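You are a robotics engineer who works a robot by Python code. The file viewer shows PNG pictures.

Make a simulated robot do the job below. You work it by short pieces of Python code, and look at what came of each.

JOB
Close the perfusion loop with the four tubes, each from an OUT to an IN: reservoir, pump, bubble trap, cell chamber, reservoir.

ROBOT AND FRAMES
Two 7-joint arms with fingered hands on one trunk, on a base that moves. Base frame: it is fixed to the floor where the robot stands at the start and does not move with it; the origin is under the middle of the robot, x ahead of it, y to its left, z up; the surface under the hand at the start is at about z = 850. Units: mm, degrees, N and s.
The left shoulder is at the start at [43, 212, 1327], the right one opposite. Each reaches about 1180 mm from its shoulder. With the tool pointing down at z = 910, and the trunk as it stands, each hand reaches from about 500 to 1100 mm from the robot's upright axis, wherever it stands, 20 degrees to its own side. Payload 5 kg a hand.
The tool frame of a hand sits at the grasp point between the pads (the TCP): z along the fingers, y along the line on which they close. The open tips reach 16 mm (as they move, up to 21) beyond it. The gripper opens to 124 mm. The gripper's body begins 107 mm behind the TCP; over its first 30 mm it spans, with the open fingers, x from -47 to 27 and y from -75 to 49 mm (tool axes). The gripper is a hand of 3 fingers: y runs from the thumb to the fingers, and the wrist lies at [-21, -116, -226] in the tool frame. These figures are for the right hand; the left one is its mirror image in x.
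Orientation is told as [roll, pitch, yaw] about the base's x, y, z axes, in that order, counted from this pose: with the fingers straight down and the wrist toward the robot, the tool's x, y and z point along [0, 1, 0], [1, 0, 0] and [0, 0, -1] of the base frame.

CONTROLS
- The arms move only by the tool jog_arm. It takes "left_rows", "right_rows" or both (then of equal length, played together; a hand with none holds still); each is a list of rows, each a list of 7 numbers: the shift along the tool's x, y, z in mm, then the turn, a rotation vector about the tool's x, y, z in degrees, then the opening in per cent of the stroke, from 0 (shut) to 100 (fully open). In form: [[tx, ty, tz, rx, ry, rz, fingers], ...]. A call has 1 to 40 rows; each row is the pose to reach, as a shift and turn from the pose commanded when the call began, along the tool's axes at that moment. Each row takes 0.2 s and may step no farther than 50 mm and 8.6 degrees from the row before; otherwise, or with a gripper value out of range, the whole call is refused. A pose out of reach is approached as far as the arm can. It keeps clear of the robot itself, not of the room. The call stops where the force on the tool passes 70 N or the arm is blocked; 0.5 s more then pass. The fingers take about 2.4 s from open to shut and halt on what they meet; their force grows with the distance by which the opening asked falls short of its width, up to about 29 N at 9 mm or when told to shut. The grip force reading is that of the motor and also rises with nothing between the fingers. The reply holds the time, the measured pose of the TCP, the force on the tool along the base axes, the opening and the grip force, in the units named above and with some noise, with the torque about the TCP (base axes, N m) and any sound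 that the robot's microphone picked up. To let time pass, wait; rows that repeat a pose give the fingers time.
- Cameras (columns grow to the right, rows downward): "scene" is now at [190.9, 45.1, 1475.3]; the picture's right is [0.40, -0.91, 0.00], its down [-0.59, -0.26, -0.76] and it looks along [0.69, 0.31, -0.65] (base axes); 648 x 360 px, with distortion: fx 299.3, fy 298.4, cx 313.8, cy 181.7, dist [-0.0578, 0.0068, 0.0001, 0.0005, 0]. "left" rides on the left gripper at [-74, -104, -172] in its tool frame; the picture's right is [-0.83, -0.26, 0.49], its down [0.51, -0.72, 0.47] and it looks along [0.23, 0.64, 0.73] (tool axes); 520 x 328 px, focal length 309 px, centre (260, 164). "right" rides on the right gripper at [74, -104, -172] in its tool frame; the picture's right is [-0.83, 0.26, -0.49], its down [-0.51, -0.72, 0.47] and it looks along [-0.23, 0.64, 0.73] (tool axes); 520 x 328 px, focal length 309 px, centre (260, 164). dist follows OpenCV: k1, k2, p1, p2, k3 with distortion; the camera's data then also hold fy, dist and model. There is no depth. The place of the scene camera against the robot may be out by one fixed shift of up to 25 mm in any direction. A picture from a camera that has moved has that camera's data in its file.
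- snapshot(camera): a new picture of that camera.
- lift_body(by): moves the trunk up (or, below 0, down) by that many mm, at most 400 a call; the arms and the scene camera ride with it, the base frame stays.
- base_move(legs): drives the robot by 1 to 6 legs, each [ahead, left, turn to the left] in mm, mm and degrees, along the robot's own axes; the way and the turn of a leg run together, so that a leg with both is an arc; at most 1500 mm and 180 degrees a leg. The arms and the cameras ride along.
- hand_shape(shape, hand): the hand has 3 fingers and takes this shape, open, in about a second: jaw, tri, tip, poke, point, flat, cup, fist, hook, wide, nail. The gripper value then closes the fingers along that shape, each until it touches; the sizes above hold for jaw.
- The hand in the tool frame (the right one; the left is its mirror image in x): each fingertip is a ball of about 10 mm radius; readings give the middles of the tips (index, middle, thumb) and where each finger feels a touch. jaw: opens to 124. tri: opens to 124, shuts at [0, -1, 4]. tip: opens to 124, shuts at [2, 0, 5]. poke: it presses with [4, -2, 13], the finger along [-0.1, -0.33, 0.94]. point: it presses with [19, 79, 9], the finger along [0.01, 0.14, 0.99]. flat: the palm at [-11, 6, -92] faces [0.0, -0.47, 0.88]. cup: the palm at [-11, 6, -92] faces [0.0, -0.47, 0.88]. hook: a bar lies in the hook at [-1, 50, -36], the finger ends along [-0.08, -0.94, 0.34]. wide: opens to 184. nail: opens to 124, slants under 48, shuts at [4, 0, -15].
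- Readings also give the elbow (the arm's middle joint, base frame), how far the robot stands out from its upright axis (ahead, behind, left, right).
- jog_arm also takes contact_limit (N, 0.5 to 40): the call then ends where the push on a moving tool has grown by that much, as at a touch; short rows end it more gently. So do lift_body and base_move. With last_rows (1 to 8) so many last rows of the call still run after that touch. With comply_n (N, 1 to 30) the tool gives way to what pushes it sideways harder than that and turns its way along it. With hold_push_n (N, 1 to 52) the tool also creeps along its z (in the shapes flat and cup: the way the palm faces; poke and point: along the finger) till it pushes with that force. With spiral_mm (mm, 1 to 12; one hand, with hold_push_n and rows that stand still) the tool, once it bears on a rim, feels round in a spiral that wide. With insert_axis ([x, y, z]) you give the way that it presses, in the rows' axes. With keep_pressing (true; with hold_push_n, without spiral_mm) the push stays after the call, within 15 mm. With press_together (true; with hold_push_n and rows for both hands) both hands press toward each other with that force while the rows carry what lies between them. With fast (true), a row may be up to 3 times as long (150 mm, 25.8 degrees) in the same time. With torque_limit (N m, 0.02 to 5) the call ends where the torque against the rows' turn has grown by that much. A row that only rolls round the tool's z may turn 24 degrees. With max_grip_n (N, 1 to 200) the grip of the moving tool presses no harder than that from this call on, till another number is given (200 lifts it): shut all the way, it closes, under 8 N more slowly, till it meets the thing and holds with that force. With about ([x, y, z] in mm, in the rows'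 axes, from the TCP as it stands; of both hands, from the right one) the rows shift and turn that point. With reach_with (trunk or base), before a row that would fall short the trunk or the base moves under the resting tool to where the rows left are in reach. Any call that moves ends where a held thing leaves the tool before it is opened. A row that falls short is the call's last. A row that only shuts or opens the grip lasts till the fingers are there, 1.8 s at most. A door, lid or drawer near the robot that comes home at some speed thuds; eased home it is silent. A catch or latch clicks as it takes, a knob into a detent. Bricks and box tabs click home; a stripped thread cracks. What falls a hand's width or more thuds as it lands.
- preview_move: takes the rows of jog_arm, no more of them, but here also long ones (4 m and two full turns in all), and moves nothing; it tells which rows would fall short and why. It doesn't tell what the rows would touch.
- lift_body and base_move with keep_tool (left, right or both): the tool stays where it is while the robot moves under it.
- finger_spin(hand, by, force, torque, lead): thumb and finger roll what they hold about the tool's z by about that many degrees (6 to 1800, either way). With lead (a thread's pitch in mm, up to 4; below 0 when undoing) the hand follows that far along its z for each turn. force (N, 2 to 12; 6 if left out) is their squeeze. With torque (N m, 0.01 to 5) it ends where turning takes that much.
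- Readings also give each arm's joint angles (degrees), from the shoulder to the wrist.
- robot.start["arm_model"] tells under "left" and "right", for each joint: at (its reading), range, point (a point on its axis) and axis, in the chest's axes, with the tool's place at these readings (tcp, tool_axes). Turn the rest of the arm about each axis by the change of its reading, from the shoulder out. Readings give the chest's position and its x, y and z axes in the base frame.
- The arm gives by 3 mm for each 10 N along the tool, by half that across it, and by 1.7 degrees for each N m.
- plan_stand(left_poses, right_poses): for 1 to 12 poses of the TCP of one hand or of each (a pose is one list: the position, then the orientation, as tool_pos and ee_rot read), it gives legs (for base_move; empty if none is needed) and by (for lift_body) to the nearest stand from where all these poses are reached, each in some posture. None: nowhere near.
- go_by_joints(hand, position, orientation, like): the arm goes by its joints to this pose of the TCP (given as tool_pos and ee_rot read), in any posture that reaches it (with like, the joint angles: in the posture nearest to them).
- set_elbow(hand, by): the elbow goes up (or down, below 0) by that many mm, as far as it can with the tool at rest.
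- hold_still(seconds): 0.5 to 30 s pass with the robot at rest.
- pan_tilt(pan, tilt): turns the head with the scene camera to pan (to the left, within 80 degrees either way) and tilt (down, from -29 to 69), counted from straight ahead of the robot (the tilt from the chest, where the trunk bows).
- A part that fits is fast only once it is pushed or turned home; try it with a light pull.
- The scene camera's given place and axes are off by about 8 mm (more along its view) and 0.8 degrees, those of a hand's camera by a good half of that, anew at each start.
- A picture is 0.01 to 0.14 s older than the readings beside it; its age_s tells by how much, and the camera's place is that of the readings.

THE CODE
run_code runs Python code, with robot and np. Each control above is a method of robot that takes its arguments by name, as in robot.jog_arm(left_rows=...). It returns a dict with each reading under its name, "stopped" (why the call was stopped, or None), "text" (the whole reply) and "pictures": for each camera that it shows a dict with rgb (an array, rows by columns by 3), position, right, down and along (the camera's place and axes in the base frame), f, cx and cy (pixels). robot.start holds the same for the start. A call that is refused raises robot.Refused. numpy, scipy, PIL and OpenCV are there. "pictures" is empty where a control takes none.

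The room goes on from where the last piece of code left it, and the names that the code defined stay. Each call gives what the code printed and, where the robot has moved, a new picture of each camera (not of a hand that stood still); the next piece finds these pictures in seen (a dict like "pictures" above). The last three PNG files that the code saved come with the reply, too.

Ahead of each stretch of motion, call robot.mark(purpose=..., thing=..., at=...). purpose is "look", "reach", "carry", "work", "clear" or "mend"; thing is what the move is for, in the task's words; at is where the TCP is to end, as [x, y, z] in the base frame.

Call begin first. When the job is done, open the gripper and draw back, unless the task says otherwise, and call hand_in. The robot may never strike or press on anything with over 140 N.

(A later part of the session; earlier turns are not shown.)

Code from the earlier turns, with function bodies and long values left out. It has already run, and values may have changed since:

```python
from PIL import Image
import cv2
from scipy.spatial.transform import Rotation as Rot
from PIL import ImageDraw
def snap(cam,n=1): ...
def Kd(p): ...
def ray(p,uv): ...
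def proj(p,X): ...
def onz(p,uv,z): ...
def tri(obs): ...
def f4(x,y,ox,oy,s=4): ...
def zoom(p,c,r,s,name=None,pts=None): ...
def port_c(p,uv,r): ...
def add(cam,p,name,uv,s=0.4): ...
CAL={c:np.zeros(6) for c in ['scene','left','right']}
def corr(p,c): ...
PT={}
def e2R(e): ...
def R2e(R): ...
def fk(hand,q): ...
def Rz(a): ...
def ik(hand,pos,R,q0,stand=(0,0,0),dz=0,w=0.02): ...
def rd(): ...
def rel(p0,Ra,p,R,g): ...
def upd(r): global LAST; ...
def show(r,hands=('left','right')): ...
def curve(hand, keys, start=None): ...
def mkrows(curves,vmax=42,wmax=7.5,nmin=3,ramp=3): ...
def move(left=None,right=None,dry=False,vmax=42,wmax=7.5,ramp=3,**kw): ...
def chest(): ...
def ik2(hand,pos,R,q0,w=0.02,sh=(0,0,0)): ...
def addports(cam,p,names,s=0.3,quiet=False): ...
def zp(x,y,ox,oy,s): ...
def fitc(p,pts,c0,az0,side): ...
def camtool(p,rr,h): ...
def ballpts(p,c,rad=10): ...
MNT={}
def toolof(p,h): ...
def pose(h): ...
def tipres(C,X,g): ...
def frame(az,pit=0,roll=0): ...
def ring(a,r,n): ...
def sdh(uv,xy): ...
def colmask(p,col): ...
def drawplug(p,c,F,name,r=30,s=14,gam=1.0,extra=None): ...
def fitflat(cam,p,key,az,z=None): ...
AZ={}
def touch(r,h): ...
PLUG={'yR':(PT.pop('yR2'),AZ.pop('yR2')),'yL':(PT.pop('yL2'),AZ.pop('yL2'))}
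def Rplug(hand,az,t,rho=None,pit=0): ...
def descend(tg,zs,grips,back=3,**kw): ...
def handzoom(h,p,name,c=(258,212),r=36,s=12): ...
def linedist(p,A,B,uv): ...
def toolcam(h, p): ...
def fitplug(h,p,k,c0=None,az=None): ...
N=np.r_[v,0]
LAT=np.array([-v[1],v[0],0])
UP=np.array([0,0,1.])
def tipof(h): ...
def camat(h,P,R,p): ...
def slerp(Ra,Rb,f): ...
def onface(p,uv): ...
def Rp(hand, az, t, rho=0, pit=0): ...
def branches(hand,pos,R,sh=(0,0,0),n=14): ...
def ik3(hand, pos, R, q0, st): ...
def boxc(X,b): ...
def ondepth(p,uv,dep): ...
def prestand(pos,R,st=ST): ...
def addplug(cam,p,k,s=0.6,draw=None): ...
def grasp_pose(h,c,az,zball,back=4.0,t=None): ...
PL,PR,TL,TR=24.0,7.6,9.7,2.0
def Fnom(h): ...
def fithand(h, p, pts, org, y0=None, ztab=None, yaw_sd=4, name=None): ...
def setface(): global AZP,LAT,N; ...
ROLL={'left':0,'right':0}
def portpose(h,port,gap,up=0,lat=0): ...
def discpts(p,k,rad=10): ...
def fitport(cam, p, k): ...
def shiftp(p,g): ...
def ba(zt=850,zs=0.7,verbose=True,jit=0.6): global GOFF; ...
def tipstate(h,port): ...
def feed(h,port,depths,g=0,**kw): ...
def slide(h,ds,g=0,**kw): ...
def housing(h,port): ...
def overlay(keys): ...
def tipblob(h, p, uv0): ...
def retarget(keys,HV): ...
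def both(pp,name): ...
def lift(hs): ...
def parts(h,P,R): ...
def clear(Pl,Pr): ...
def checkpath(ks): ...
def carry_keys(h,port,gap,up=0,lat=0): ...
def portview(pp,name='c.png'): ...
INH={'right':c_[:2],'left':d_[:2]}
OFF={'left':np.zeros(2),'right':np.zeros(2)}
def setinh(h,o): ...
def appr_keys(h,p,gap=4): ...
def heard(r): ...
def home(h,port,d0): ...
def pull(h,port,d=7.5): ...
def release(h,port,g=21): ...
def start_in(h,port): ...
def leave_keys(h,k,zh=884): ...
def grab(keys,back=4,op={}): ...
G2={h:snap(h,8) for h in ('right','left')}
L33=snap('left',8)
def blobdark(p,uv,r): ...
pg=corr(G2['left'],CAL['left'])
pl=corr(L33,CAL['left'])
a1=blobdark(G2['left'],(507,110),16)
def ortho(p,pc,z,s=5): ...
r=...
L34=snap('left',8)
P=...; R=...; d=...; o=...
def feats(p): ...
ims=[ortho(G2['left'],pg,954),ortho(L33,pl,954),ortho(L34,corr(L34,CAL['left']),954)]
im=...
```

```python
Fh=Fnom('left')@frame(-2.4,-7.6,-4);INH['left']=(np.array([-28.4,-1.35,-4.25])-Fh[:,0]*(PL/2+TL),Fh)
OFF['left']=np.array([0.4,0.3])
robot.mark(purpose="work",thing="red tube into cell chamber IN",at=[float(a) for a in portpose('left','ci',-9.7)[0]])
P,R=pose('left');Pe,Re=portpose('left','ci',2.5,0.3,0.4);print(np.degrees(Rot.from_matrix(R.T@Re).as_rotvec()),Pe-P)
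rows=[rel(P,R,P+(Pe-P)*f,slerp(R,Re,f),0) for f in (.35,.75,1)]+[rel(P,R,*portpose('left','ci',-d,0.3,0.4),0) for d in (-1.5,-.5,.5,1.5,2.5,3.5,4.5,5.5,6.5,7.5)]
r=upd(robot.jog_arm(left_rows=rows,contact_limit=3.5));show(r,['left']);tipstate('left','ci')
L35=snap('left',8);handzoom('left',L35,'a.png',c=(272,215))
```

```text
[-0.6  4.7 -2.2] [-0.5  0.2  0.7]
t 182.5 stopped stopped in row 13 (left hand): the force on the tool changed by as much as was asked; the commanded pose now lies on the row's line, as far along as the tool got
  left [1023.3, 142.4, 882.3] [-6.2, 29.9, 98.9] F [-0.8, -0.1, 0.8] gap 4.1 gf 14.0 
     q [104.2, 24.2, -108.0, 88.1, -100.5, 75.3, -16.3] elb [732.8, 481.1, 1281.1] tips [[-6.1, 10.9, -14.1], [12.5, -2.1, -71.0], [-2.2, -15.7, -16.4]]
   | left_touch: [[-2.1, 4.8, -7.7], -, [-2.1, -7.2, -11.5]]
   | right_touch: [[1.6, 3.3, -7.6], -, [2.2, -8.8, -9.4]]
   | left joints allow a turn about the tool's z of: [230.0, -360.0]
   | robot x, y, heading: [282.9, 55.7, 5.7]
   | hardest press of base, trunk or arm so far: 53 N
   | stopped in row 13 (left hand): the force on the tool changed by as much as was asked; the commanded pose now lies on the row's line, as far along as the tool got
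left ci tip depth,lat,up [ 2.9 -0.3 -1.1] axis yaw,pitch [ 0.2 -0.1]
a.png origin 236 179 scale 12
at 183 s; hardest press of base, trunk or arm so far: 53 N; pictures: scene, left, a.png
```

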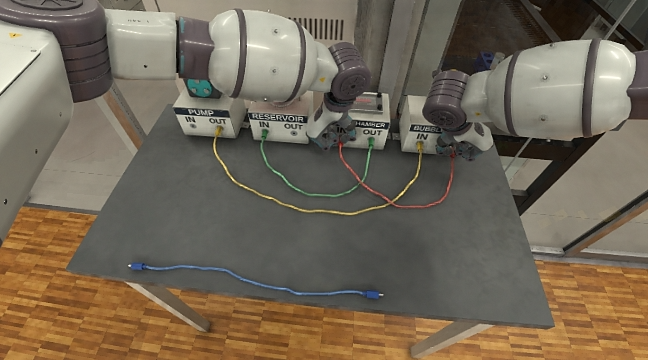

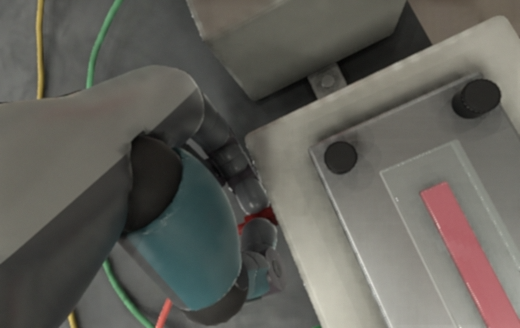

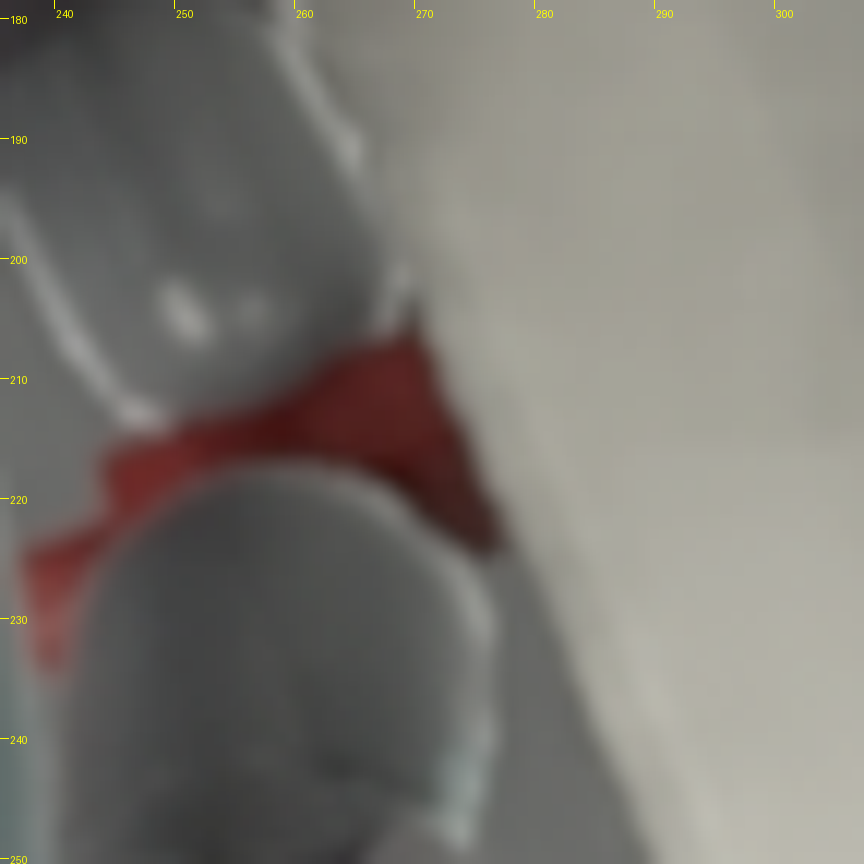

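```python
import inspect
print(tipstate('left','ci'))
```

```text
left ci tip depth,lat,up [ 2.9 -0.3 -1.1] axis yaw,pitch [ 0.2 -0.1]
[ 2.9 -0.3 -1.1]
at 183 s; hardest press of base, trunk or arm so far: 53 N; pictures: none, as the robot has not moved
```

```python
robot.mark(purpose='work',thing='red tube plug into cell chamber IN',at=[float(x) for x in portpose('left','ci',-14,0,0)[0]])
r=home('left','ci',2.9)
print(heard(r))
```

```text
t 185.4 stopped None
  left [1030.2, 143.5, 884.0] [-6.1, 29.3, 98.5] F [-10.8, -1.6, -0.2] gap 3.6 gf 14.1 
     q [104.2, 23.5, -108.0, 86.4, -100.2, 75.6, -18.0] elb [735.2, 478.8, 1283.4] tips [[-6.1, 10.9, -14.1], [12.5, -2.1, -71.0], [-1.3, -14.5, -15.8]]
   | left_touch: [[-1.7, 3.7, -7.7], -, [-1.8, -6.8, -8.8]]
   | right_touch: [[1.4, 2.6, -8.6], -, [2.9, -8.5, -10.4]]
   | left joints allow a turn about the tool's z of: [90.0, -360.0]
   | robot x, y, heading: [282.8, 55.7, 5.7]
   | hardest press of base, trunk or arm so far: 53 N
F along,lat,up [-10.9  -0.5  -0.2]
left ci tip depth,lat,up [11.6  1.4  0.7] axis yaw,pitch [-0.3 -0.2]
[]
at 185 s; hardest press of base, trunk or arm so far: 53 N; pictures: scene, left
```

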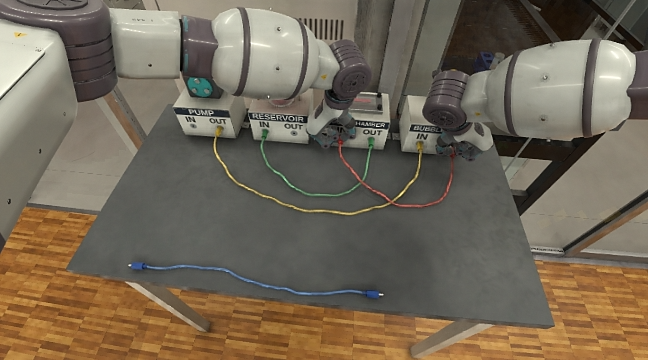

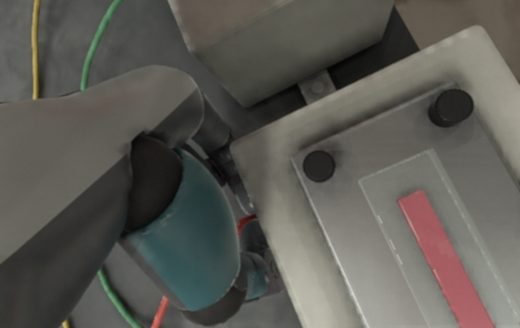

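```python
r=feed('left','ci',[15.6,16.4],contact_limit=5)
print(heard(r))
```

```text
t 186.1 stopped None
  left [1034.6, 143.2, 883.0] [-6.1, 29.9, 99.0] F [-13.0, -1.4, 0.3] gap 3.2 gf 13.2 
     q [103.9, 23.4, -107.7, 85.6, -100.0, 75.3, -18.1] elb [736.3, 474.9, 1280.8] tips [[-6.1, 10.9, -14.1], [12.5, -2.1, -71.0], [-2.3, -15.4, -15.9]]
   | left_touch: [[-2.5, 5.5, -8.0], -, [-1.7, -6.6, -9.6]]
   | right_touch: [[2.3, 3.7, -8.3], -, [3.3, -9.1, -9.9]]
   | left joints allow a turn about the tool's z of: [90.0, -360.0]
   | robot x, y, heading: [282.7, 55.7, 5.7]
   | heard: snap
   | hardest press of base, trunk or arm so far: 53 N
F along,lat,up [-13.1  -0.1   0.3]
left ci tip depth,lat,up [15.9  1.2 -1.1] axis yaw,pitch [ 0.3 -0.2]
['heard: snap']
at 186 s; hardest press of base, trunk or arm so far: 53 N; pictures: scene, left
```

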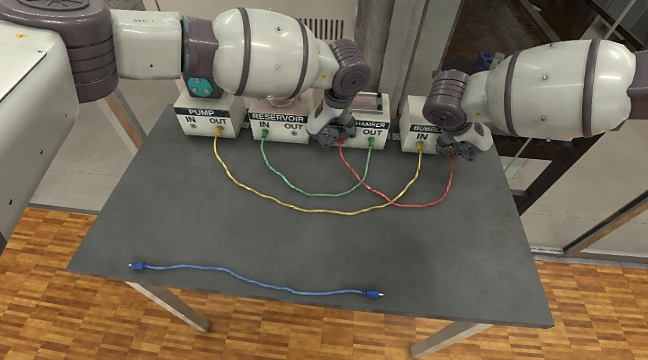

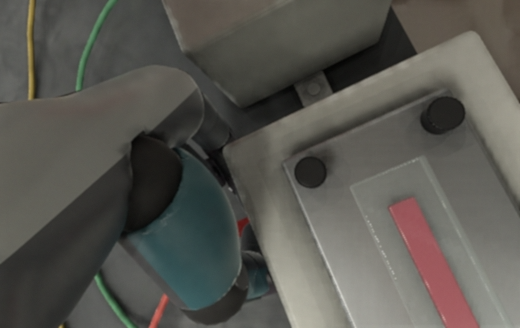

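```python
r=pull('left','ci')
```

```text
t 187.4 None F along,lat,up [ 1.3 -0.4 -1.6] gap 3.5 gf 14.6 []
left ci tip depth,lat,up [13.3  2.  -1.2] axis yaw,pitch [ 0.2 -0. ]
at 187 s; hardest press of base, trunk or arm so far: 53 N; pictures: scene
```

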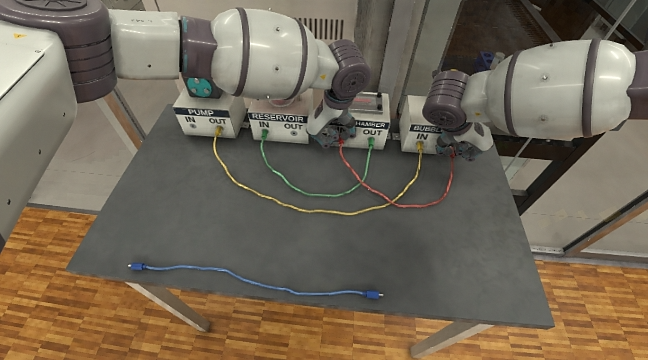

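```python
r=slide('left',[-1,-2,-2,-2]); tipstate('left','ci')
```

```text
t 188.3 None F along,lat,up [ 3.9  0.1 -1.3] gap 4.1 gf 14.1 []
left ci tip depth,lat,up [13.5  1.   0.2] axis yaw,pitch [ 0.2 -0.1]
at 188 s; hardest press of base, trunk or arm so far: 53 N; pictures: scene
```

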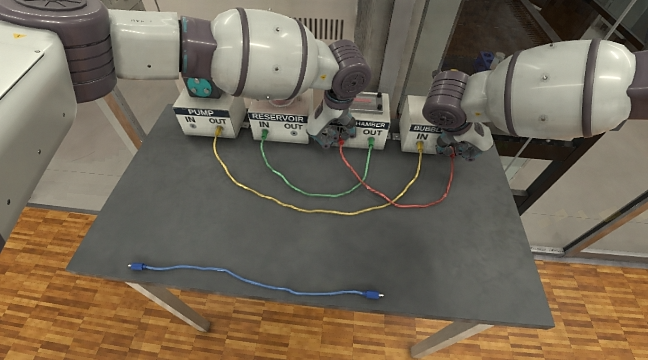

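```python
r=release('left','ci')
r=start_in('right','bo')
```

```text
released None [] 23.6 None
t 193.1 stopped stopped in row 11 (right hand): the force on the tool changed by as much as was asked; the commanded pose now lies on the row's line, as far along as the tool got
  right [1055.0, -145.9, 882.3] [12.4, 5.0, -83.8] F [0.7, -0.2, -0.3] gap 4.1 gf 12.4 
     q [112.3, 37.9, -123.5, 95.7, -115.7, 82.5, -20.0] elb [766.8, -376.2, 1330.0] tips [[5.4, 10.1, -13.7], [-11.3, -3.3, -70.9], [2.4, -15.9, -16.4]]
   | right_touch: [[1.9, 2.9, -7.0], -, [0.7, -9.4, -9.8]]
   | right joints allow a turn about the tool's z of: [220.0, -150.0]
   | robot x, y, heading: [282.9, 55.7, 5.8]
   | hardest press of base, trunk or arm so far: 53 N
   | stopped in row 11 (right hand): the force on the tool changed by as much as was asked; the commanded pose now lies on the row's line, as far along as the tool got
F along,lat,up [ 0.7 -0.3 -0.3]
right bo tip depth,lat,up [ 4.5 -0.4 -0.3] axis yaw,pitch [0.  0.3]
a.png origin 204 174 scale 12
at 193 s; hardest press of base, trunk or arm so far: 53 N; pictures: scene, right, left, a.png
```

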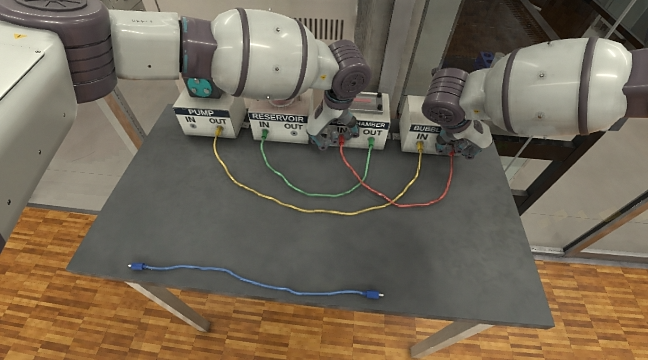

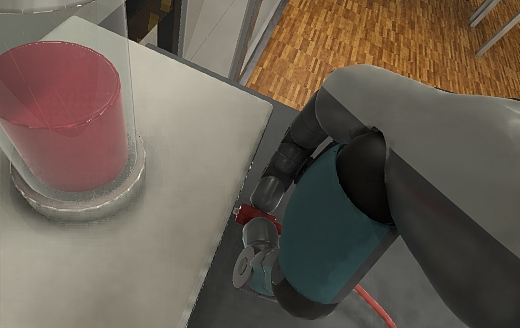

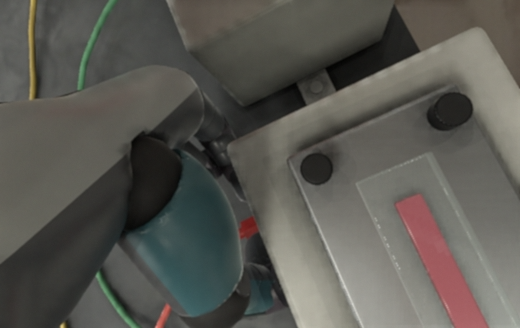

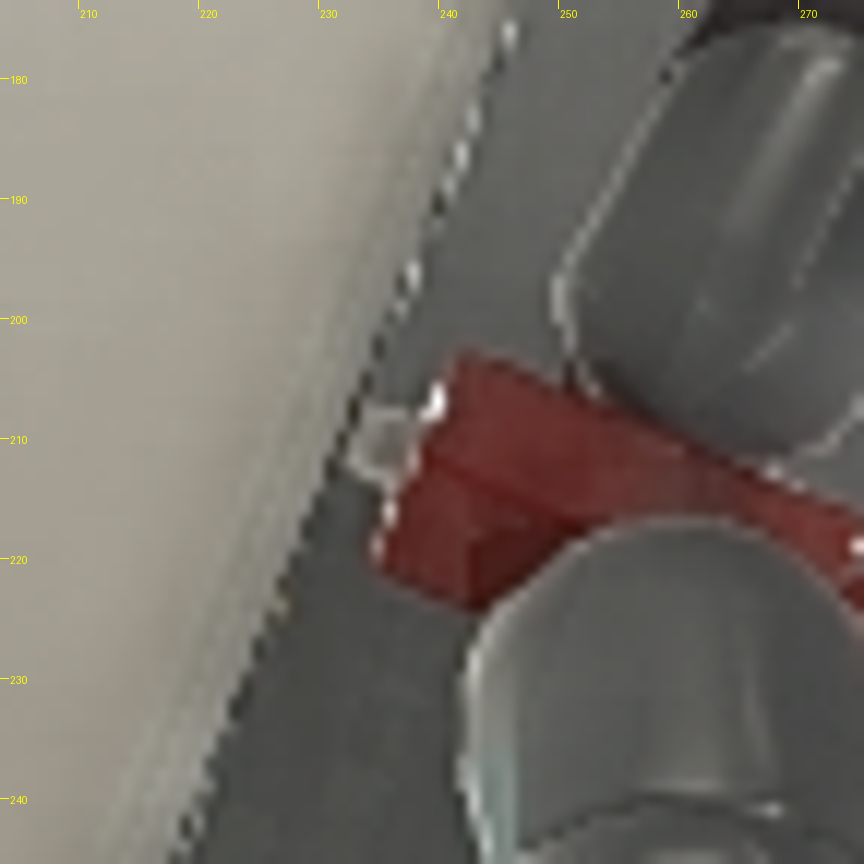

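```python
r=home('right','bo',4.5); print(heard(r))
```

```text
t 195.8 stopped None
  right [1062.2, -144.0, 881.8] [12.0, 5.0, -83.9] F [-7.6, -2.2, -1.1] gap 4.2 gf 14.0 
     q [112.0, 37.1, -123.1, 93.8, -114.9, 82.5, -21.4] elb [770.8, -372.3, 1334.4] tips [[6.7, 11.1, -14.5], [-11.3, -3.3, -70.9], [1.1, -15.8, -15.4]]
   | right_touch: [[3.1, 4.2, -7.7], -, [0.2, -7.8, -10.3]]
   | right joints allow a turn about the tool's z of: [220.0, -150.0]
   | robot x, y, heading: [282.8, 55.7, 5.7]
   | heard: snap
   | hardest press of base, trunk or arm so far: 53 N
F along,lat,up [-7.8 -1.4 -1.1]
right bo tip depth,lat,up [13.7 -0.4  0.5] axis yaw,pitch [-0.  -0.2]
['heard: snap']
at 196 s; hardest press of base, trunk or arm so far: 53 N; pictures: scene, right
```

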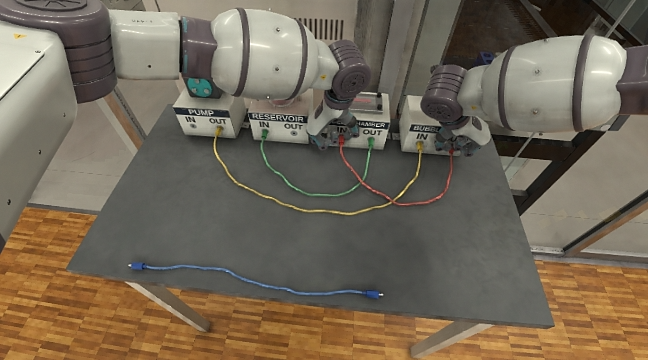

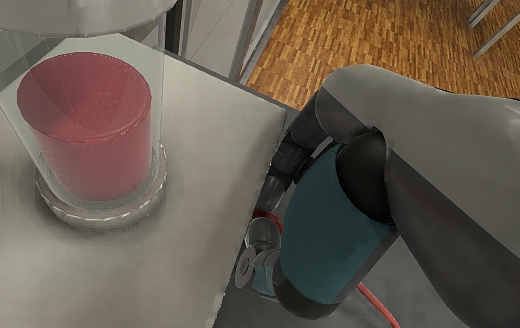

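```python
r=pull('right','bo',7.5)
```

```text
t 197.1 None F along,lat,up [ 4.5 -1.2 -0.9] gap 3.8 gf 13.9 []
right bo tip depth,lat,up [9.5 0.5 0.2] axis yaw,pitch [-0.  -0.2]
at 197 s; hardest press of base, trunk or arm so far: 53 N; pictures: scene, right
```

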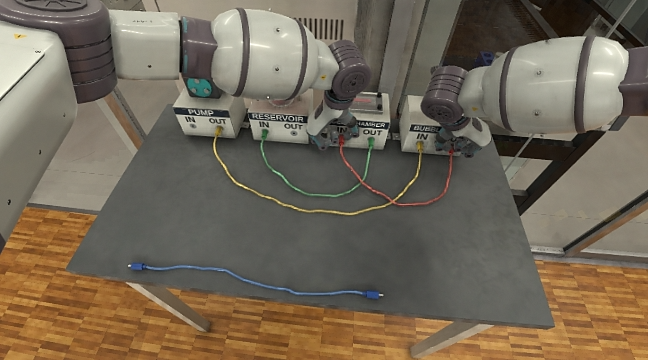

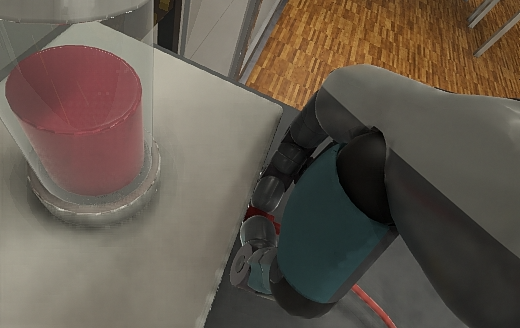

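```python
r=release('right','bo')
S=snap('scene',8)
print('prior',PLUG['bL'],PLUG['bR'],AZ['bL'],AZ['bR'])
for k in ('bL','bR'):
    print(k,fitflat('scene',S,k,AZ[k]))
print(PLUG['bL'],PLUG['bR'])
```

```text
released None [] 24.7 None
prior (array([604.2, 510.2, 856.3]), 96.0) (array([656.1,  18.2, 856.3]), np.float64(-82.75104232743348)) 96.84343247581008 -82.75104232743348
bL (array([605.7, 510.6, 856.2]), np.float64(100.05697527338418), np.float64(-0.006341053675741279))
bR (array([656.7,  19.6, 856.2]), np.float64(-84.19715349450814), np.float64(0.09612542136218608))
(array([604.2, 510.2, 856.3]), 96.0) (array([656.1,  18.2, 856.3]), np.float64(-82.75104232743348))
at 199 s; hardest press of base, trunk or arm so far: 53 N; pictures: scene, right
```

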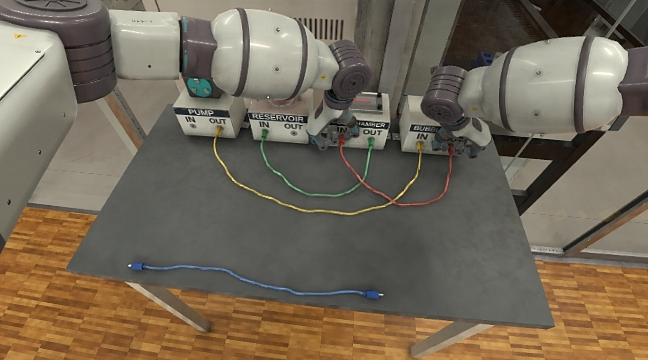

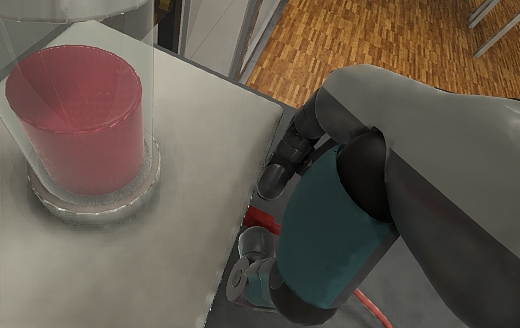

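```python
PLUG['bL']=(np.array([605.0,510.6,856.3]),99.0); PLUG['bR']=(np.array([656.5,19.2,856.3]),-83.5)
ks={'left':leave_keys('left','bL'),'right':leave_keys('right','bR')}
for h in ks:
    print(h,pose(h)[0].round(1))
    for k in ks[h]: print('  ',np.round(k[0],1),np.round(k[1][:,2],2),np.round(k[1][:,1],2),k[2])
print(checkpath(ks))
move(**ks,vmax=36,wmax=7.5,dry=True)
print(ROLL)
for h,p,rl in (('left','pi',-30),('right','ro',0)):
    print(h,p)
```

```text
left [1032.   142.5  882.9]
   [1016.3  156.7  910.5] [ 0.2 -0.5 -0.9] [-0.1  0.9 -0.5] 21
   [957.4 243.8 937.9] [ 0.2 -0.4 -0.9] [-0.3  0.8 -0.5] 21
   [640.3 479.9 922.9] [ 0.   0.2 -1. ] [-1.  -0.1 -0. ] 21
   [605.1 506.1 867.3] [-0.   0.2 -1. ] [-1.  -0.2  0. ] 21
right [1058.6 -143.7  881.3]
   [1042.3 -148.2  912.5] [ 0.2  0.1 -1. ] [ 0.1 -1.  -0.1] 21
   [ 984.  -101.3  936.3] [ 0.2  0.1 -1. ] [-0.1 -1.  -0.1] 21
   [687.7  11.2 921.3] [ 0.  -0.2 -1. ] [-1.  -0.2 -0. ] 21
   [654.8  23.7 867.4] [ 0.  -0.2 -1. ] [-1.  -0.1  0. ] 21
hand clearance, span [(79, 287), (90, 302), (97, 316), (99, 332), (91, 357), (92, 394), (135, 437), (194, 468), (231, 485)]
None
20 rows every row is in reach
left fingertips at the last pose, as now bent (base frame): [[582.0, 503.0, 882.0], [612.0, 483.0, 921.0], [629.0, 508.0, 884.0]]
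right fingertips at the last pose, as now bent (base frame): [[633.0, 20.0, 883.0], [657.0, 49.0, 921.0], [679.0, 27.0, 885.0]]
{'left': -30, 'right': -5}
left pi
right ro
at 199 s; hardest press of base, trunk or arm so far: 53 N; pictures: scene
```

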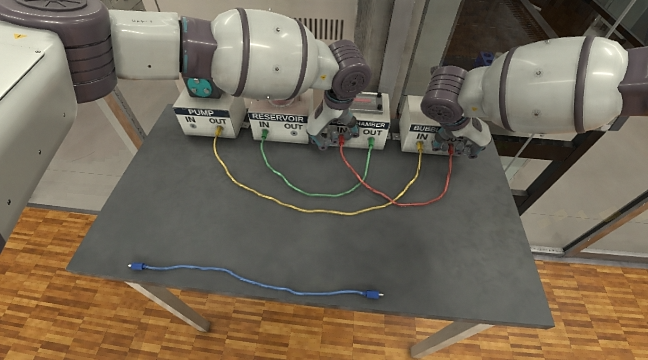

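```python
print({k:(np.round(v[0]),round(float(v[1]))) for k,v in PLUG.items()})
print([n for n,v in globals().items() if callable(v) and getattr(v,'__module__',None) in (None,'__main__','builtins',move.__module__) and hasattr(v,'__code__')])
```

```text
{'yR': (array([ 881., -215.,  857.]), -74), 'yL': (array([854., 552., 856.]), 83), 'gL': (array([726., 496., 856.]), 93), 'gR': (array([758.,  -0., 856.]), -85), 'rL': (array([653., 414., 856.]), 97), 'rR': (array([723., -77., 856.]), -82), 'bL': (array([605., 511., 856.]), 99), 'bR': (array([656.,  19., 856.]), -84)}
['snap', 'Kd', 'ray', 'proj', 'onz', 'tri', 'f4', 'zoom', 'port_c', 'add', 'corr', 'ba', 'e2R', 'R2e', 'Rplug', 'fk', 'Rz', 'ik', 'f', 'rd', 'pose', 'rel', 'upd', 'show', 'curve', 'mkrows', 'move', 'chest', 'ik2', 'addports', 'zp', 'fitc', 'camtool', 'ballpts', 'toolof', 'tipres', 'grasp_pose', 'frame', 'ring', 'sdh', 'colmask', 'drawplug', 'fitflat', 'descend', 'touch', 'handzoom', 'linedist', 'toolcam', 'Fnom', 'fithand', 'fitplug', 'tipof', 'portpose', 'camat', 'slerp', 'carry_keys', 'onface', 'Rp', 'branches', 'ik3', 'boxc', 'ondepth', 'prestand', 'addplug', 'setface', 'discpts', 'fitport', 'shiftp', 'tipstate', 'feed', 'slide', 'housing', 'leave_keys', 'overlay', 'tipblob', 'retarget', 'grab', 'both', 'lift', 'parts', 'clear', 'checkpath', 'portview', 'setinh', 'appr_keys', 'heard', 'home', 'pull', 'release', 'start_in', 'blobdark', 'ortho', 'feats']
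at 199 s; hardest press of base, trunk or arm so far: 53 N; pictures: none, as the robot has not moved
```

```python
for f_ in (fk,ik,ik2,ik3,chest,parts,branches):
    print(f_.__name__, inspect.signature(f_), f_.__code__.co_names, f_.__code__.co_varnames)
am=robot.start['arm_model']['left']; print(am)
```

```text
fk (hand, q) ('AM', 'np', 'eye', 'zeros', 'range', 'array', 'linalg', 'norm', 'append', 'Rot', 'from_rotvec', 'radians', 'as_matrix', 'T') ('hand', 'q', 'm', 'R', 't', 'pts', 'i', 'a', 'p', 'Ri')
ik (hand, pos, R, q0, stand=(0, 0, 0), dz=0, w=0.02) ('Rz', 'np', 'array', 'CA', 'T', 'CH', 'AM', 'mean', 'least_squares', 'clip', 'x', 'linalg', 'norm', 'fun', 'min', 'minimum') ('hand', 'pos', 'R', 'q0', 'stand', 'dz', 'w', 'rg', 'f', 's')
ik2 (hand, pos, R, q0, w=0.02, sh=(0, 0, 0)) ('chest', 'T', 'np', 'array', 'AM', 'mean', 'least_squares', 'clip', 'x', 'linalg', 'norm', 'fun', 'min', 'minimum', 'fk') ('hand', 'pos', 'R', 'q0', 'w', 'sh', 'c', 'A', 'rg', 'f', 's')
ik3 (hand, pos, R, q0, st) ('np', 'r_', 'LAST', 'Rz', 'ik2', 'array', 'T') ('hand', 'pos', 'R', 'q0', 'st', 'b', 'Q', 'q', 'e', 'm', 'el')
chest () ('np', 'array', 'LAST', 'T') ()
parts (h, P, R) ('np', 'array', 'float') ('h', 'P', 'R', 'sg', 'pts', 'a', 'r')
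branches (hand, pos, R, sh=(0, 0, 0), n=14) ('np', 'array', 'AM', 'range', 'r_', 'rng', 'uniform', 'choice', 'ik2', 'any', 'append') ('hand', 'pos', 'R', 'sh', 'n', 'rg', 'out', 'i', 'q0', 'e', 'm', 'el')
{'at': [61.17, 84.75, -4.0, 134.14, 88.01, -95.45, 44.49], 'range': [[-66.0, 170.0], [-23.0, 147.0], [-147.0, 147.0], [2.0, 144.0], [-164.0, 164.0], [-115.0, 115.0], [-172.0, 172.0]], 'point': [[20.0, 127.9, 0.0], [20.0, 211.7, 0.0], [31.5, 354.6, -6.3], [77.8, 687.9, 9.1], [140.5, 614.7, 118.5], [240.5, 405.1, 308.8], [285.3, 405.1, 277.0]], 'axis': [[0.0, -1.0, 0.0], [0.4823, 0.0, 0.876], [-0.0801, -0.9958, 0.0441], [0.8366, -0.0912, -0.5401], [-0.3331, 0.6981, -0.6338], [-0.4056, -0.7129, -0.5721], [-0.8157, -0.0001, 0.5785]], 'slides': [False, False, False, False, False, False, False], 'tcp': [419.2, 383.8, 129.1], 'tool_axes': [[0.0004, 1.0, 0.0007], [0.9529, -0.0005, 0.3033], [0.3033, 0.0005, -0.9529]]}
at 199 s; hardest press of base, trunk or arm so far: 53 N; pictures: none, as the robot has not moved
```

```python
qL=np.array([103.9, 23.4, -107.7, 85.6, -100.0, 75.3, -18.1]); qR=np.array([112.0, 37.1, -123.1, 93.8, -114.9, 82.5, -21.4])
for h,q in (('left',qL),('right',qR)):
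    for k in ks[h]:
        q,e,m,el=ik2(h,k[0],k[1],q)
        print(h,np.round(k[0]),np.round(q),round(float(e),1),round(float(m)),np.round(el))
```

```text
left [1016.  157.  910.] [ 103.   28. -103.   91. -102.   80.  -17.] 0.0 35 [ 720.  507. 1278.]
left [957. 244. 938.] [ 108.   37. -106.  102.  -99.   84.   -7.] 0.0 31 [ 677.  574. 1312.]
left [640. 480. 923.] [ 106.   68. -113.  122.  -80.   99.   56.] 0.0 16 [ 469.  722. 1303.]
left [605. 506. 867.] [  95.   71. -108.  120.  -85.   97.   57.] 0.0 18 [ 436.  730. 1272.]
right [1042. -148.  913.] [ 109.   42. -114.   99. -119.   90.  -23.] 0.0 25 [ 752. -406. 1313.]
right [ 984. -101.  936.] [ 115.   36. -120.  105. -107.   95.   -5.] 0.0 20 [ 774. -366. 1355.]
right [688.  11. 921.] [ 105.   30. -112.  118.  -68.   87.   82.] 0.0 26 [ 795. -317. 1290.]
right [655.  24. 867.] [  97.   30. -110.  117.  -74.   85.   88.] 0.0 27 [ 787. -314. 1228.]
at 199 s; hardest press of base, trunk or arm so far: 53 N; pictures: none, as the robot has not moved
```

```python
from PIL import Image
import os,glob
print(sorted(glob.glob('*.png')))
P0=robot.start['pictures']
for c in P0: print(c,np.round(P0[c]['position']),np.round(P0[c]['along'],2))
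im=np.array(P0['scene']['rgb']).astype(np.uint8)
Image.fromarray(im).resize((1296,720),Image.LANCZOS).save('a.png')
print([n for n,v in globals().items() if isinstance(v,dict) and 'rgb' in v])
```

```text
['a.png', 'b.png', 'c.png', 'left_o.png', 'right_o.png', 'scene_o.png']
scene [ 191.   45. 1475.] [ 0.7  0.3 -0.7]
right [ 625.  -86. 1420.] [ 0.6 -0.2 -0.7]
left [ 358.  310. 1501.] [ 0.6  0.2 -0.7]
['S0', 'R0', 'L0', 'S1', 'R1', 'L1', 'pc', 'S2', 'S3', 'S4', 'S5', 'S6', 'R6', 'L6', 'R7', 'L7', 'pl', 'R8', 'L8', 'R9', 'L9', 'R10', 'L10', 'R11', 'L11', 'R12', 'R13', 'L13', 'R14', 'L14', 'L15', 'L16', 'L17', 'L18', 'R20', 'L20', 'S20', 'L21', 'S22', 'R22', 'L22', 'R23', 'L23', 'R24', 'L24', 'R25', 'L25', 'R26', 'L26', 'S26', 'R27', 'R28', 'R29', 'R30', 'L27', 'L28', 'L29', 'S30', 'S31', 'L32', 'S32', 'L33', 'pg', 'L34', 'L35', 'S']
at 199 s; hardest press of base, trunk or arm so far: 53 N; pictures: a.png
```

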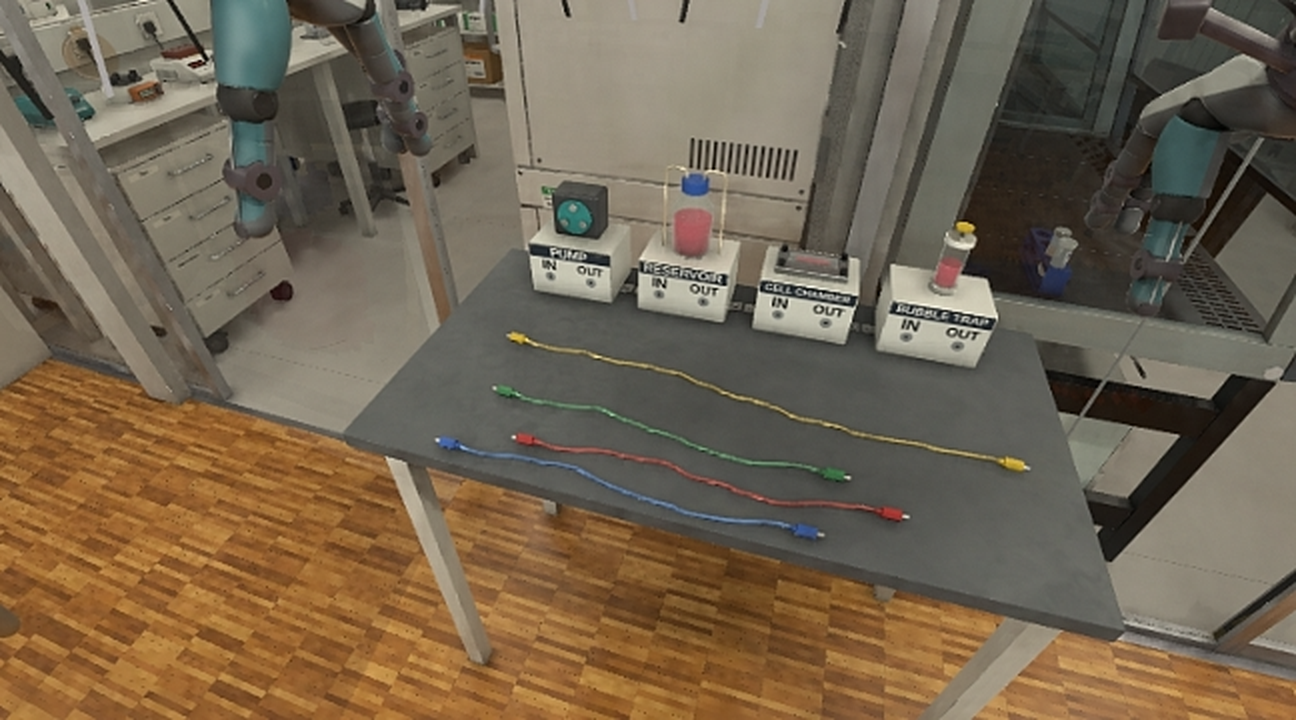

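```python
robot.mark(purpose='reach',thing='blue tube plugs',at=[float(x) for x in ks['left'][-1][0]])
r=move(**ks,vmax=36,wmax=7.5)
HV=overlay({'right':'bR','left':'bL'})
```

```text
t 203.2 stopped None
  left [605.7, 506.8, 867.6] [-12.1, -0.1, -170.9] F [0.8, -0.3, -1.1] gap 23.7 gf 0.0 
     q [104.9, 69.7, -119.6, 120.0, -83.5, 93.0, 56.8] elb [450.4, 727.4, 1291.9] tips [[-4.2, 23.0, -13.8], [12.0, -3.6, -56.4], [-2.0, -23.9, -16.8]]
  right [656.7, 25.3, 869.0] [11.9, 0.1, -173.4] F [0.3, 0.2, 0.2] gap 24.9 gf 0.0 
     q [98.6, 29.4, -111.5, 117.0, -72.5, 83.4, 87.2] elb [794.3, -310.3, 1237.5] tips [[4.9, 23.1, -14.0], [-13.5, -3.8, -56.6], [3.3, -24.4, -17.1]]
   | left joints allow a turn about the tool's z of: [130.0, -130.0]
   | right joints allow a turn about the tool's z of: [80.0, -170.0]
   | robot x, y, heading: [282.8, 55.7, 5.7]
   | hardest press of base, trunk or arm so far: 53 N
at 203 s; hardest press of base, trunk or arm so far: 53 N; pictures: scene, right, left, a.png
```

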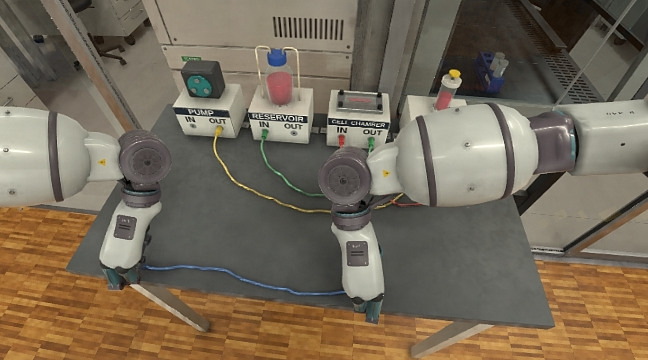

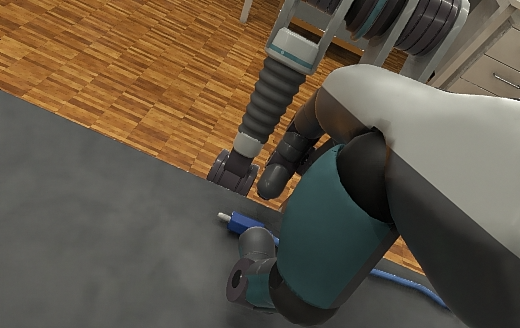

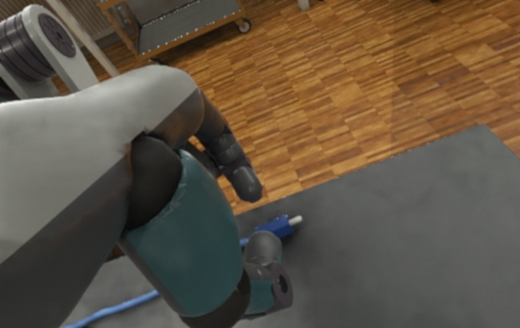

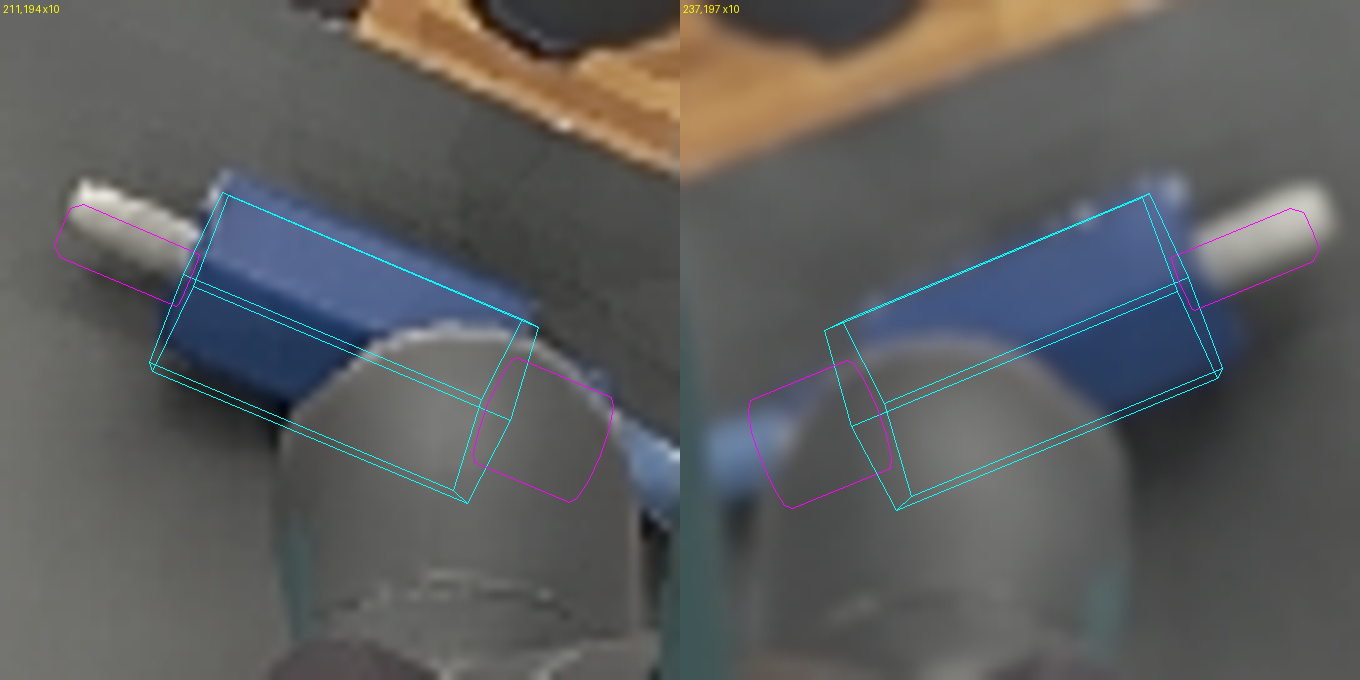

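```python
old={k:(PLUG[k][0].copy(),PLUG[k][1]) for k in ('bL','bR')}
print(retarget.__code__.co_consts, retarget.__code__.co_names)
retarget({'right':'bR','left':'bL'},HV)
for k in old: print(k,old[k],PLUG[k])
```

```text
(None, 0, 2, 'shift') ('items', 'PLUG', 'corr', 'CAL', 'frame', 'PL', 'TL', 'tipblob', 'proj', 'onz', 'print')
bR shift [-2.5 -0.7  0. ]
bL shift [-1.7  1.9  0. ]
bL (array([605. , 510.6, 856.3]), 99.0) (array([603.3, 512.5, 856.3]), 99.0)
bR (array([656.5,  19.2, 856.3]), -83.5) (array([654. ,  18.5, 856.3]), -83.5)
at 203 s; hardest press of base, trunk or arm so far: 53 N; pictures: none, as the robot has not moved
```

```python
for k in old:
    PLUG[k]=(old[k][0]+0.65*(PLUG[k][0]-old[k][0]),old[k][1])
robot.mark(purpose='reach',thing='blue tube plugs',at=[float(PLUG['bL'][0][0]),float(PLUG['bL'][0][1]),850.0])
G0=grab({'right':'bR','left':'bL'})
```

```text
stopped in row 11 (right hand): the force on the tool changed by as much as was asked; the commanded pose now lies on the row's line, as far along as the tool got
right [654.9  22.3 859.4] None 27.1
left [605.2 505.9 861.8] None 25.0
t 209.2 stopped None
  right [654.2, 21.2, 843.8] [12.0, -0.2, -173.7] F [0.4, -0.6, 3.6] gap 9.4 gf 5.1 
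     q [96.7, 29.1, -112.5, 115.5, -74.3, 82.4, 86.6] elb [788.3, -306.1, 1222.7] tips [[6.8, 12.5, -15.4], [-13.2, -4.6, -68.7], [2.8, -17.7, -16.2]]
  left [602.3, 506.4, 844.2] [-12.1, 0.0, -170.9] F [1.1, 0.7, 1.7] gap 7.6 gf 5.4 
     q [102.5, 68.7, -119.9, 118.5, -85.0, 90.9, 56.4] elb [459.9, 721.7, 1287.3] tips [[-6.2, 10.9, -14.3], [12.5, -2.9, -68.8], [-3.0, -18.2, -17.1]]
   | left_mean force: [0.14, 0.01, 2.0]
   | left_touch: [[-5.3, 4.0, -10.7], -, [-2.0, -10.4, -10.5]]
   | right_mean force: [0.44, -0.18, 2.68]
   | right_touch: [[5.4, 6.2, -12.7], -, [0.9, -9.3, -9.6]]
   | left joints allow a turn about the tool's z of: [130.0, -130.0]
   | right joints allow a turn about the tool's z of: [90.0, -210.0]
   | robot x, y, heading: [282.8, 55.7, 5.7]
   | hardest press of base, trunk or arm so far: 53 N
right [654.9  22.3 858.8]
left [604.6 505.5 860.9]
at 209 s; hardest press of base, trunk or arm so far: 53 N; pictures: scene, right, left
```

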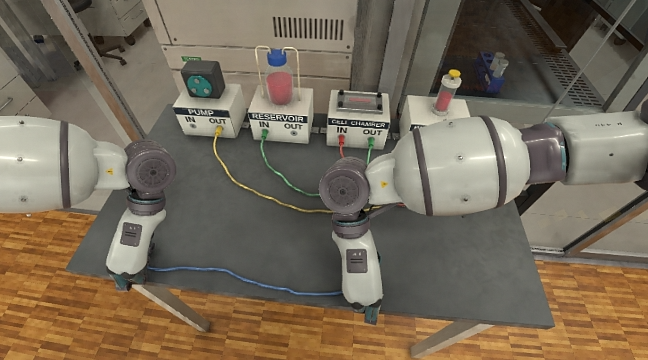

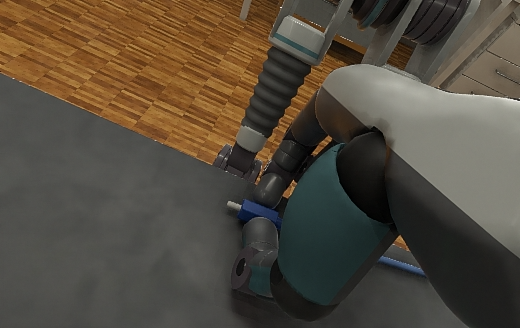

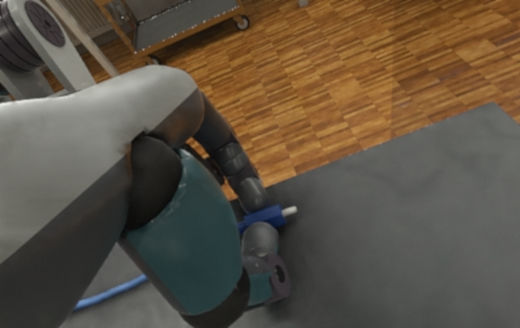

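```python
robot.mark(purpose='carry',thing='blue tube',at=[float(x) for x in PT['pi']] if isinstance(PT,dict) else [1003.,564.,890.])
G1=lift(['right','left'])
```

```text
t 211.1 stopped None
  right [654.9, 27.8, 868.5] [12.1, -0.3, -173.7] F [0.5, 0.8, -0.3] gap 4.9 gf 6.5 
     q [98.1, 29.0, -111.1, 116.8, -72.5, 83.6, 87.7] elb [791.8, -306.1, 1236.8] tips [[6.0, 11.9, -14.2], [-12.2, -4.0, -70.1], [3.1, -15.0, -15.8]]
  left [604.5, 499.9, 868.6] [-12.1, 0.0, -170.9] F [1.1, -0.3, -0.3] gap 4.3 gf 6.5 
     q [103.9, 69.6, -118.5, 120.5, -83.6, 93.1, 57.6] elb [454.1, 724.9, 1292.1] tips [[-5.7, 10.3, -13.8], [12.6, -4.6, -69.5], [-2.6, -17.0, -16.6]]
   | left_touch: [[-1.7, 3.0, -7.1], -, [-2.2, -10.4, -9.6]]
   | right_touch: [[0.9, 4.2, -8.0], -, [3.4, -8.5, -8.3]]
   | left joints allow a turn about the tool's z of: [120.0, -130.0]
   | right joints allow a turn about the tool's z of: [80.0, -180.0]
   | robot x, y, heading: [282.8, 55.7, 5.7]
   | hardest press of base, trunk or arm so far: 53 N
at 211 s; hardest press of base, trunk or arm so far: 53 N; pictures: scene, right, left
```

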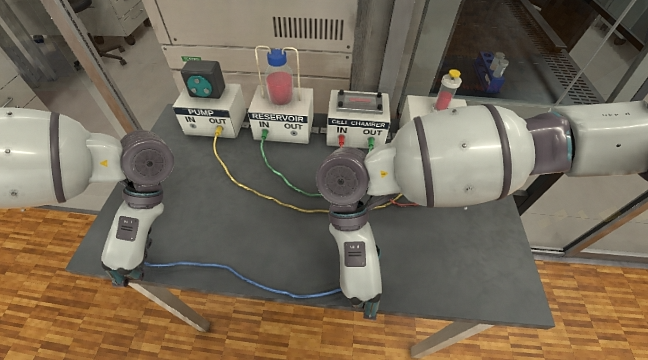

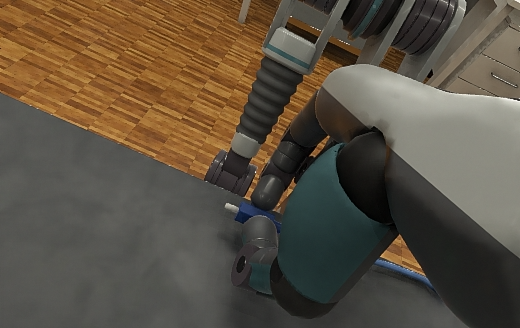

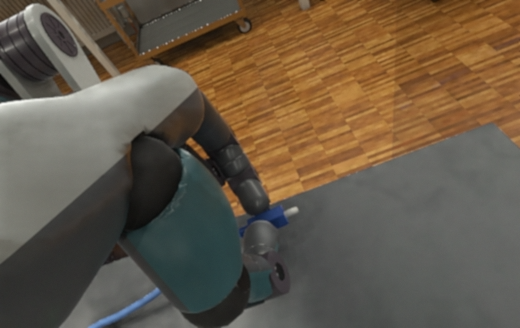

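```python
OFF['left']=np.array([0.,0.]) if isinstance(OFF['left'],np.ndarray) else [0.,0.]
print(OFF,INH)
for rl,rr in ((-30,-5),(-30,0),(-30,3),(-25,-5),(-25,0)):
    ROLL['left']=rl; ROLL['right']=rr
    print('roll',rl,rr)
    print(housing('left','pi')); print(housing('right','ro'))
    Pl=portpose('left','pi',-14); Pr=portpose('right','ro',-14)
    print('clear',clear(Pl[:2],Pr[:2]))
    for h,P,q in (('left',Pl,qL),('right',Pr,qR)):
        q_,e,m,el=ik2(h,P[0],P[1],q); print('  ',h,np.round(q_),round(float(e),1),round(float(m)),np.round(el))
```

```text
{'left': array([0., 0.]), 'right': array([0., 0.])} {'right': (array([ 7.7, -1.9, -7.3]), array([[ 1. ,  0. ,  0.2],
       [ 0. , -1. ,  0. ],
       [ 0.2, -0. , -1. ]])), 'left': (array([-6.9, -0.4, -7.1]), array([[-1. , -0. , -0.1],
       [-0. ,  1. ,  0.1],
       [ 0.1,  0.1, -1. ]]))}
roll -30 -5
{'p': array([  41.5,   35.3, 1103.6])}
{'p': array([  20.8, -155.2, 1084.6]), 'r': array([  20.8,   54.6, 1084.6])}
clear 77.717731506608
   left [  93.   58.  -92.   85. -106.   75.  -54.] 0.0 40 [ 535.  687. 1251.]
   right [ 104.   -5. -114.   65. -104.   95.  -12.] 0.0 18 [ 808.  -25. 1275.]
roll -30 0
{'p': array([  41.5,   35.3, 1103.6])}
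{'p': array([  20.8, -138.6, 1075.6]), 'r': array([  20.8,   71.2, 1075.6])}
clear 61.04041088920471
   left [  93.   58.  -92.   85. -106.   75.  -54.] 0.0 40 [ 535.  687. 1251.]
   right [ 104.   -8. -116.   62. -104.   98.  -14.] 0.0 15 [ 801.   -2. 1272.]
roll -30 3
{'p': array([  41.5,   35.3, 1103.6])}
{'p': array([  20.8, -129. , 1069.6]), 'r': array([  20.8,   80.8, 1069.6])}
clear 52.014687239891856
   left [  93.   58.  -92.   85. -106.   75.  -54.] 0.0 40 [ 535.  687. 1251.]
   right [ 103.  -10. -117.   60. -104.  100.  -15.] 0.0 13 [ 796.   11. 1269.]
roll -25 -5
{'p': array([  41.5,   16.7, 1102.4])}
{'p': array([  20.8, -155.2, 1084.6]), 'r': array([  20.8,   54.6, 1084.6])}
clear 56.753718770022886
   left [  95.   57.  -95.   86. -109.   77.  -50.] 0.0 38 [ 545.  682. 1257.]
   right [ 104.   -5. -114.   65. -104.   95.  -12.] 0.0 18 [ 808.  -25. 1275.]
roll -25 0
{'p': array([  41.5,   16.7, 1102.4])}
{'p': array([  20.8, -138.6, 1075.6]), 'r': array([  20.8,   71.2, 1075.6])}
clear 40.31500200665303
   left [  95.   57.  -95.   86. -109.   77.  -50.] 0.0 38 [ 545.  682. 1257.]
   right [ 104.   -8. -116.   62. -104.   98.  -14.] 0.0 15 [ 801.   -2. 1272.]
at 211 s; hardest press of base, trunk or arm so far: 53 N; pictures: none, as the robot has not moved
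```

```python
ROLL['left']=-30; ROLL['right']=-3
INH_red=dict(INH)
Rr=INH['right'][1]; M=np.diag([-1,1,1])
print(INH['right'][0],np.round(Rr,3)); print(INH['left'][0],np.round(INH['left'][1],3))
both(G1,['a.png','b.png']) if isinstance(G1,dict) and 'right' in G1 else print(type(G1))
ks={'left':carry_keys('left','pi',65,20,10),'right':carry_keys('right','ro',60,20,-5)}
for h in ks:
    print(h,pose(h)[0].round(1))
    for k in ks[h]: print('  ',np.round(k[0],1),np.round(k[1][:,2],2),np.round(k[1][:,1],2),k[2])
checkpath(ks)
move(**ks,vmax=20,wmax=4.5,dry=True)
```

```text
[ 7.7 -1.9 -7.3] [[ 1.   0.   0.2]
 [ 0.  -1.   0. ]
 [ 0.2 -0.  -1. ]]
[-6.9 -0.4 -7.1] [[-1.  -0.  -0.1]
 [-0.   1.   0.1]
 [ 0.1  0.1 -1. ]]
None origin 212 179 scale 12
None origin 236 179 scale 12
left [604.8 499.7 867.8]
   [666.  518.  895.9] [ 0.1  0.1 -1. ] [-1.   0.1 -0.1] 0
   [825.  551.6 906.4] [ 0.2 -0.4 -0.9] [-0.4  0.8 -0.4] 0
   [910.6 560.7 902.9] [ 0.2 -0.5 -0.9] [-0.1  0.9 -0.5] 0
right [654.   28.3 868.2]
   [712.5  98.  894.5] [ 0.1 -0.2 -1. ] [-0.9 -0.4 -0. ] 0
   [864.6 225.7 904.4] [ 0.2  0.  -1. ] [-0.1 -1.  -0.1] 0
   [946.5 260.5 901.1] [ 0.2  0.1 -1. ] [ 0.1 -1.  -0.1] 0
hand clearance, span [(220, 474), (170, 449), (125, 424), (89, 399), (67, 375), (61, 353), (65, 334), (74, 317), (85, 302)]
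25 rows every row is in reach
left fingertips at the last pose, as now bent (base frame): [[911.0, 578.0, 911.0], [886.0, 589.0, 964.0], [912.0, 555.0, 925.0]]
right fingertips at the last pose, as now bent (base frame): [[951.0, 248.0, 915.0], [920.0, 258.0, 967.0], [945.0, 274.0, 918.0]]
at 211 s; hardest press of base, trunk or arm so far: 53 N; pictures: scene, a.png, b.png
```

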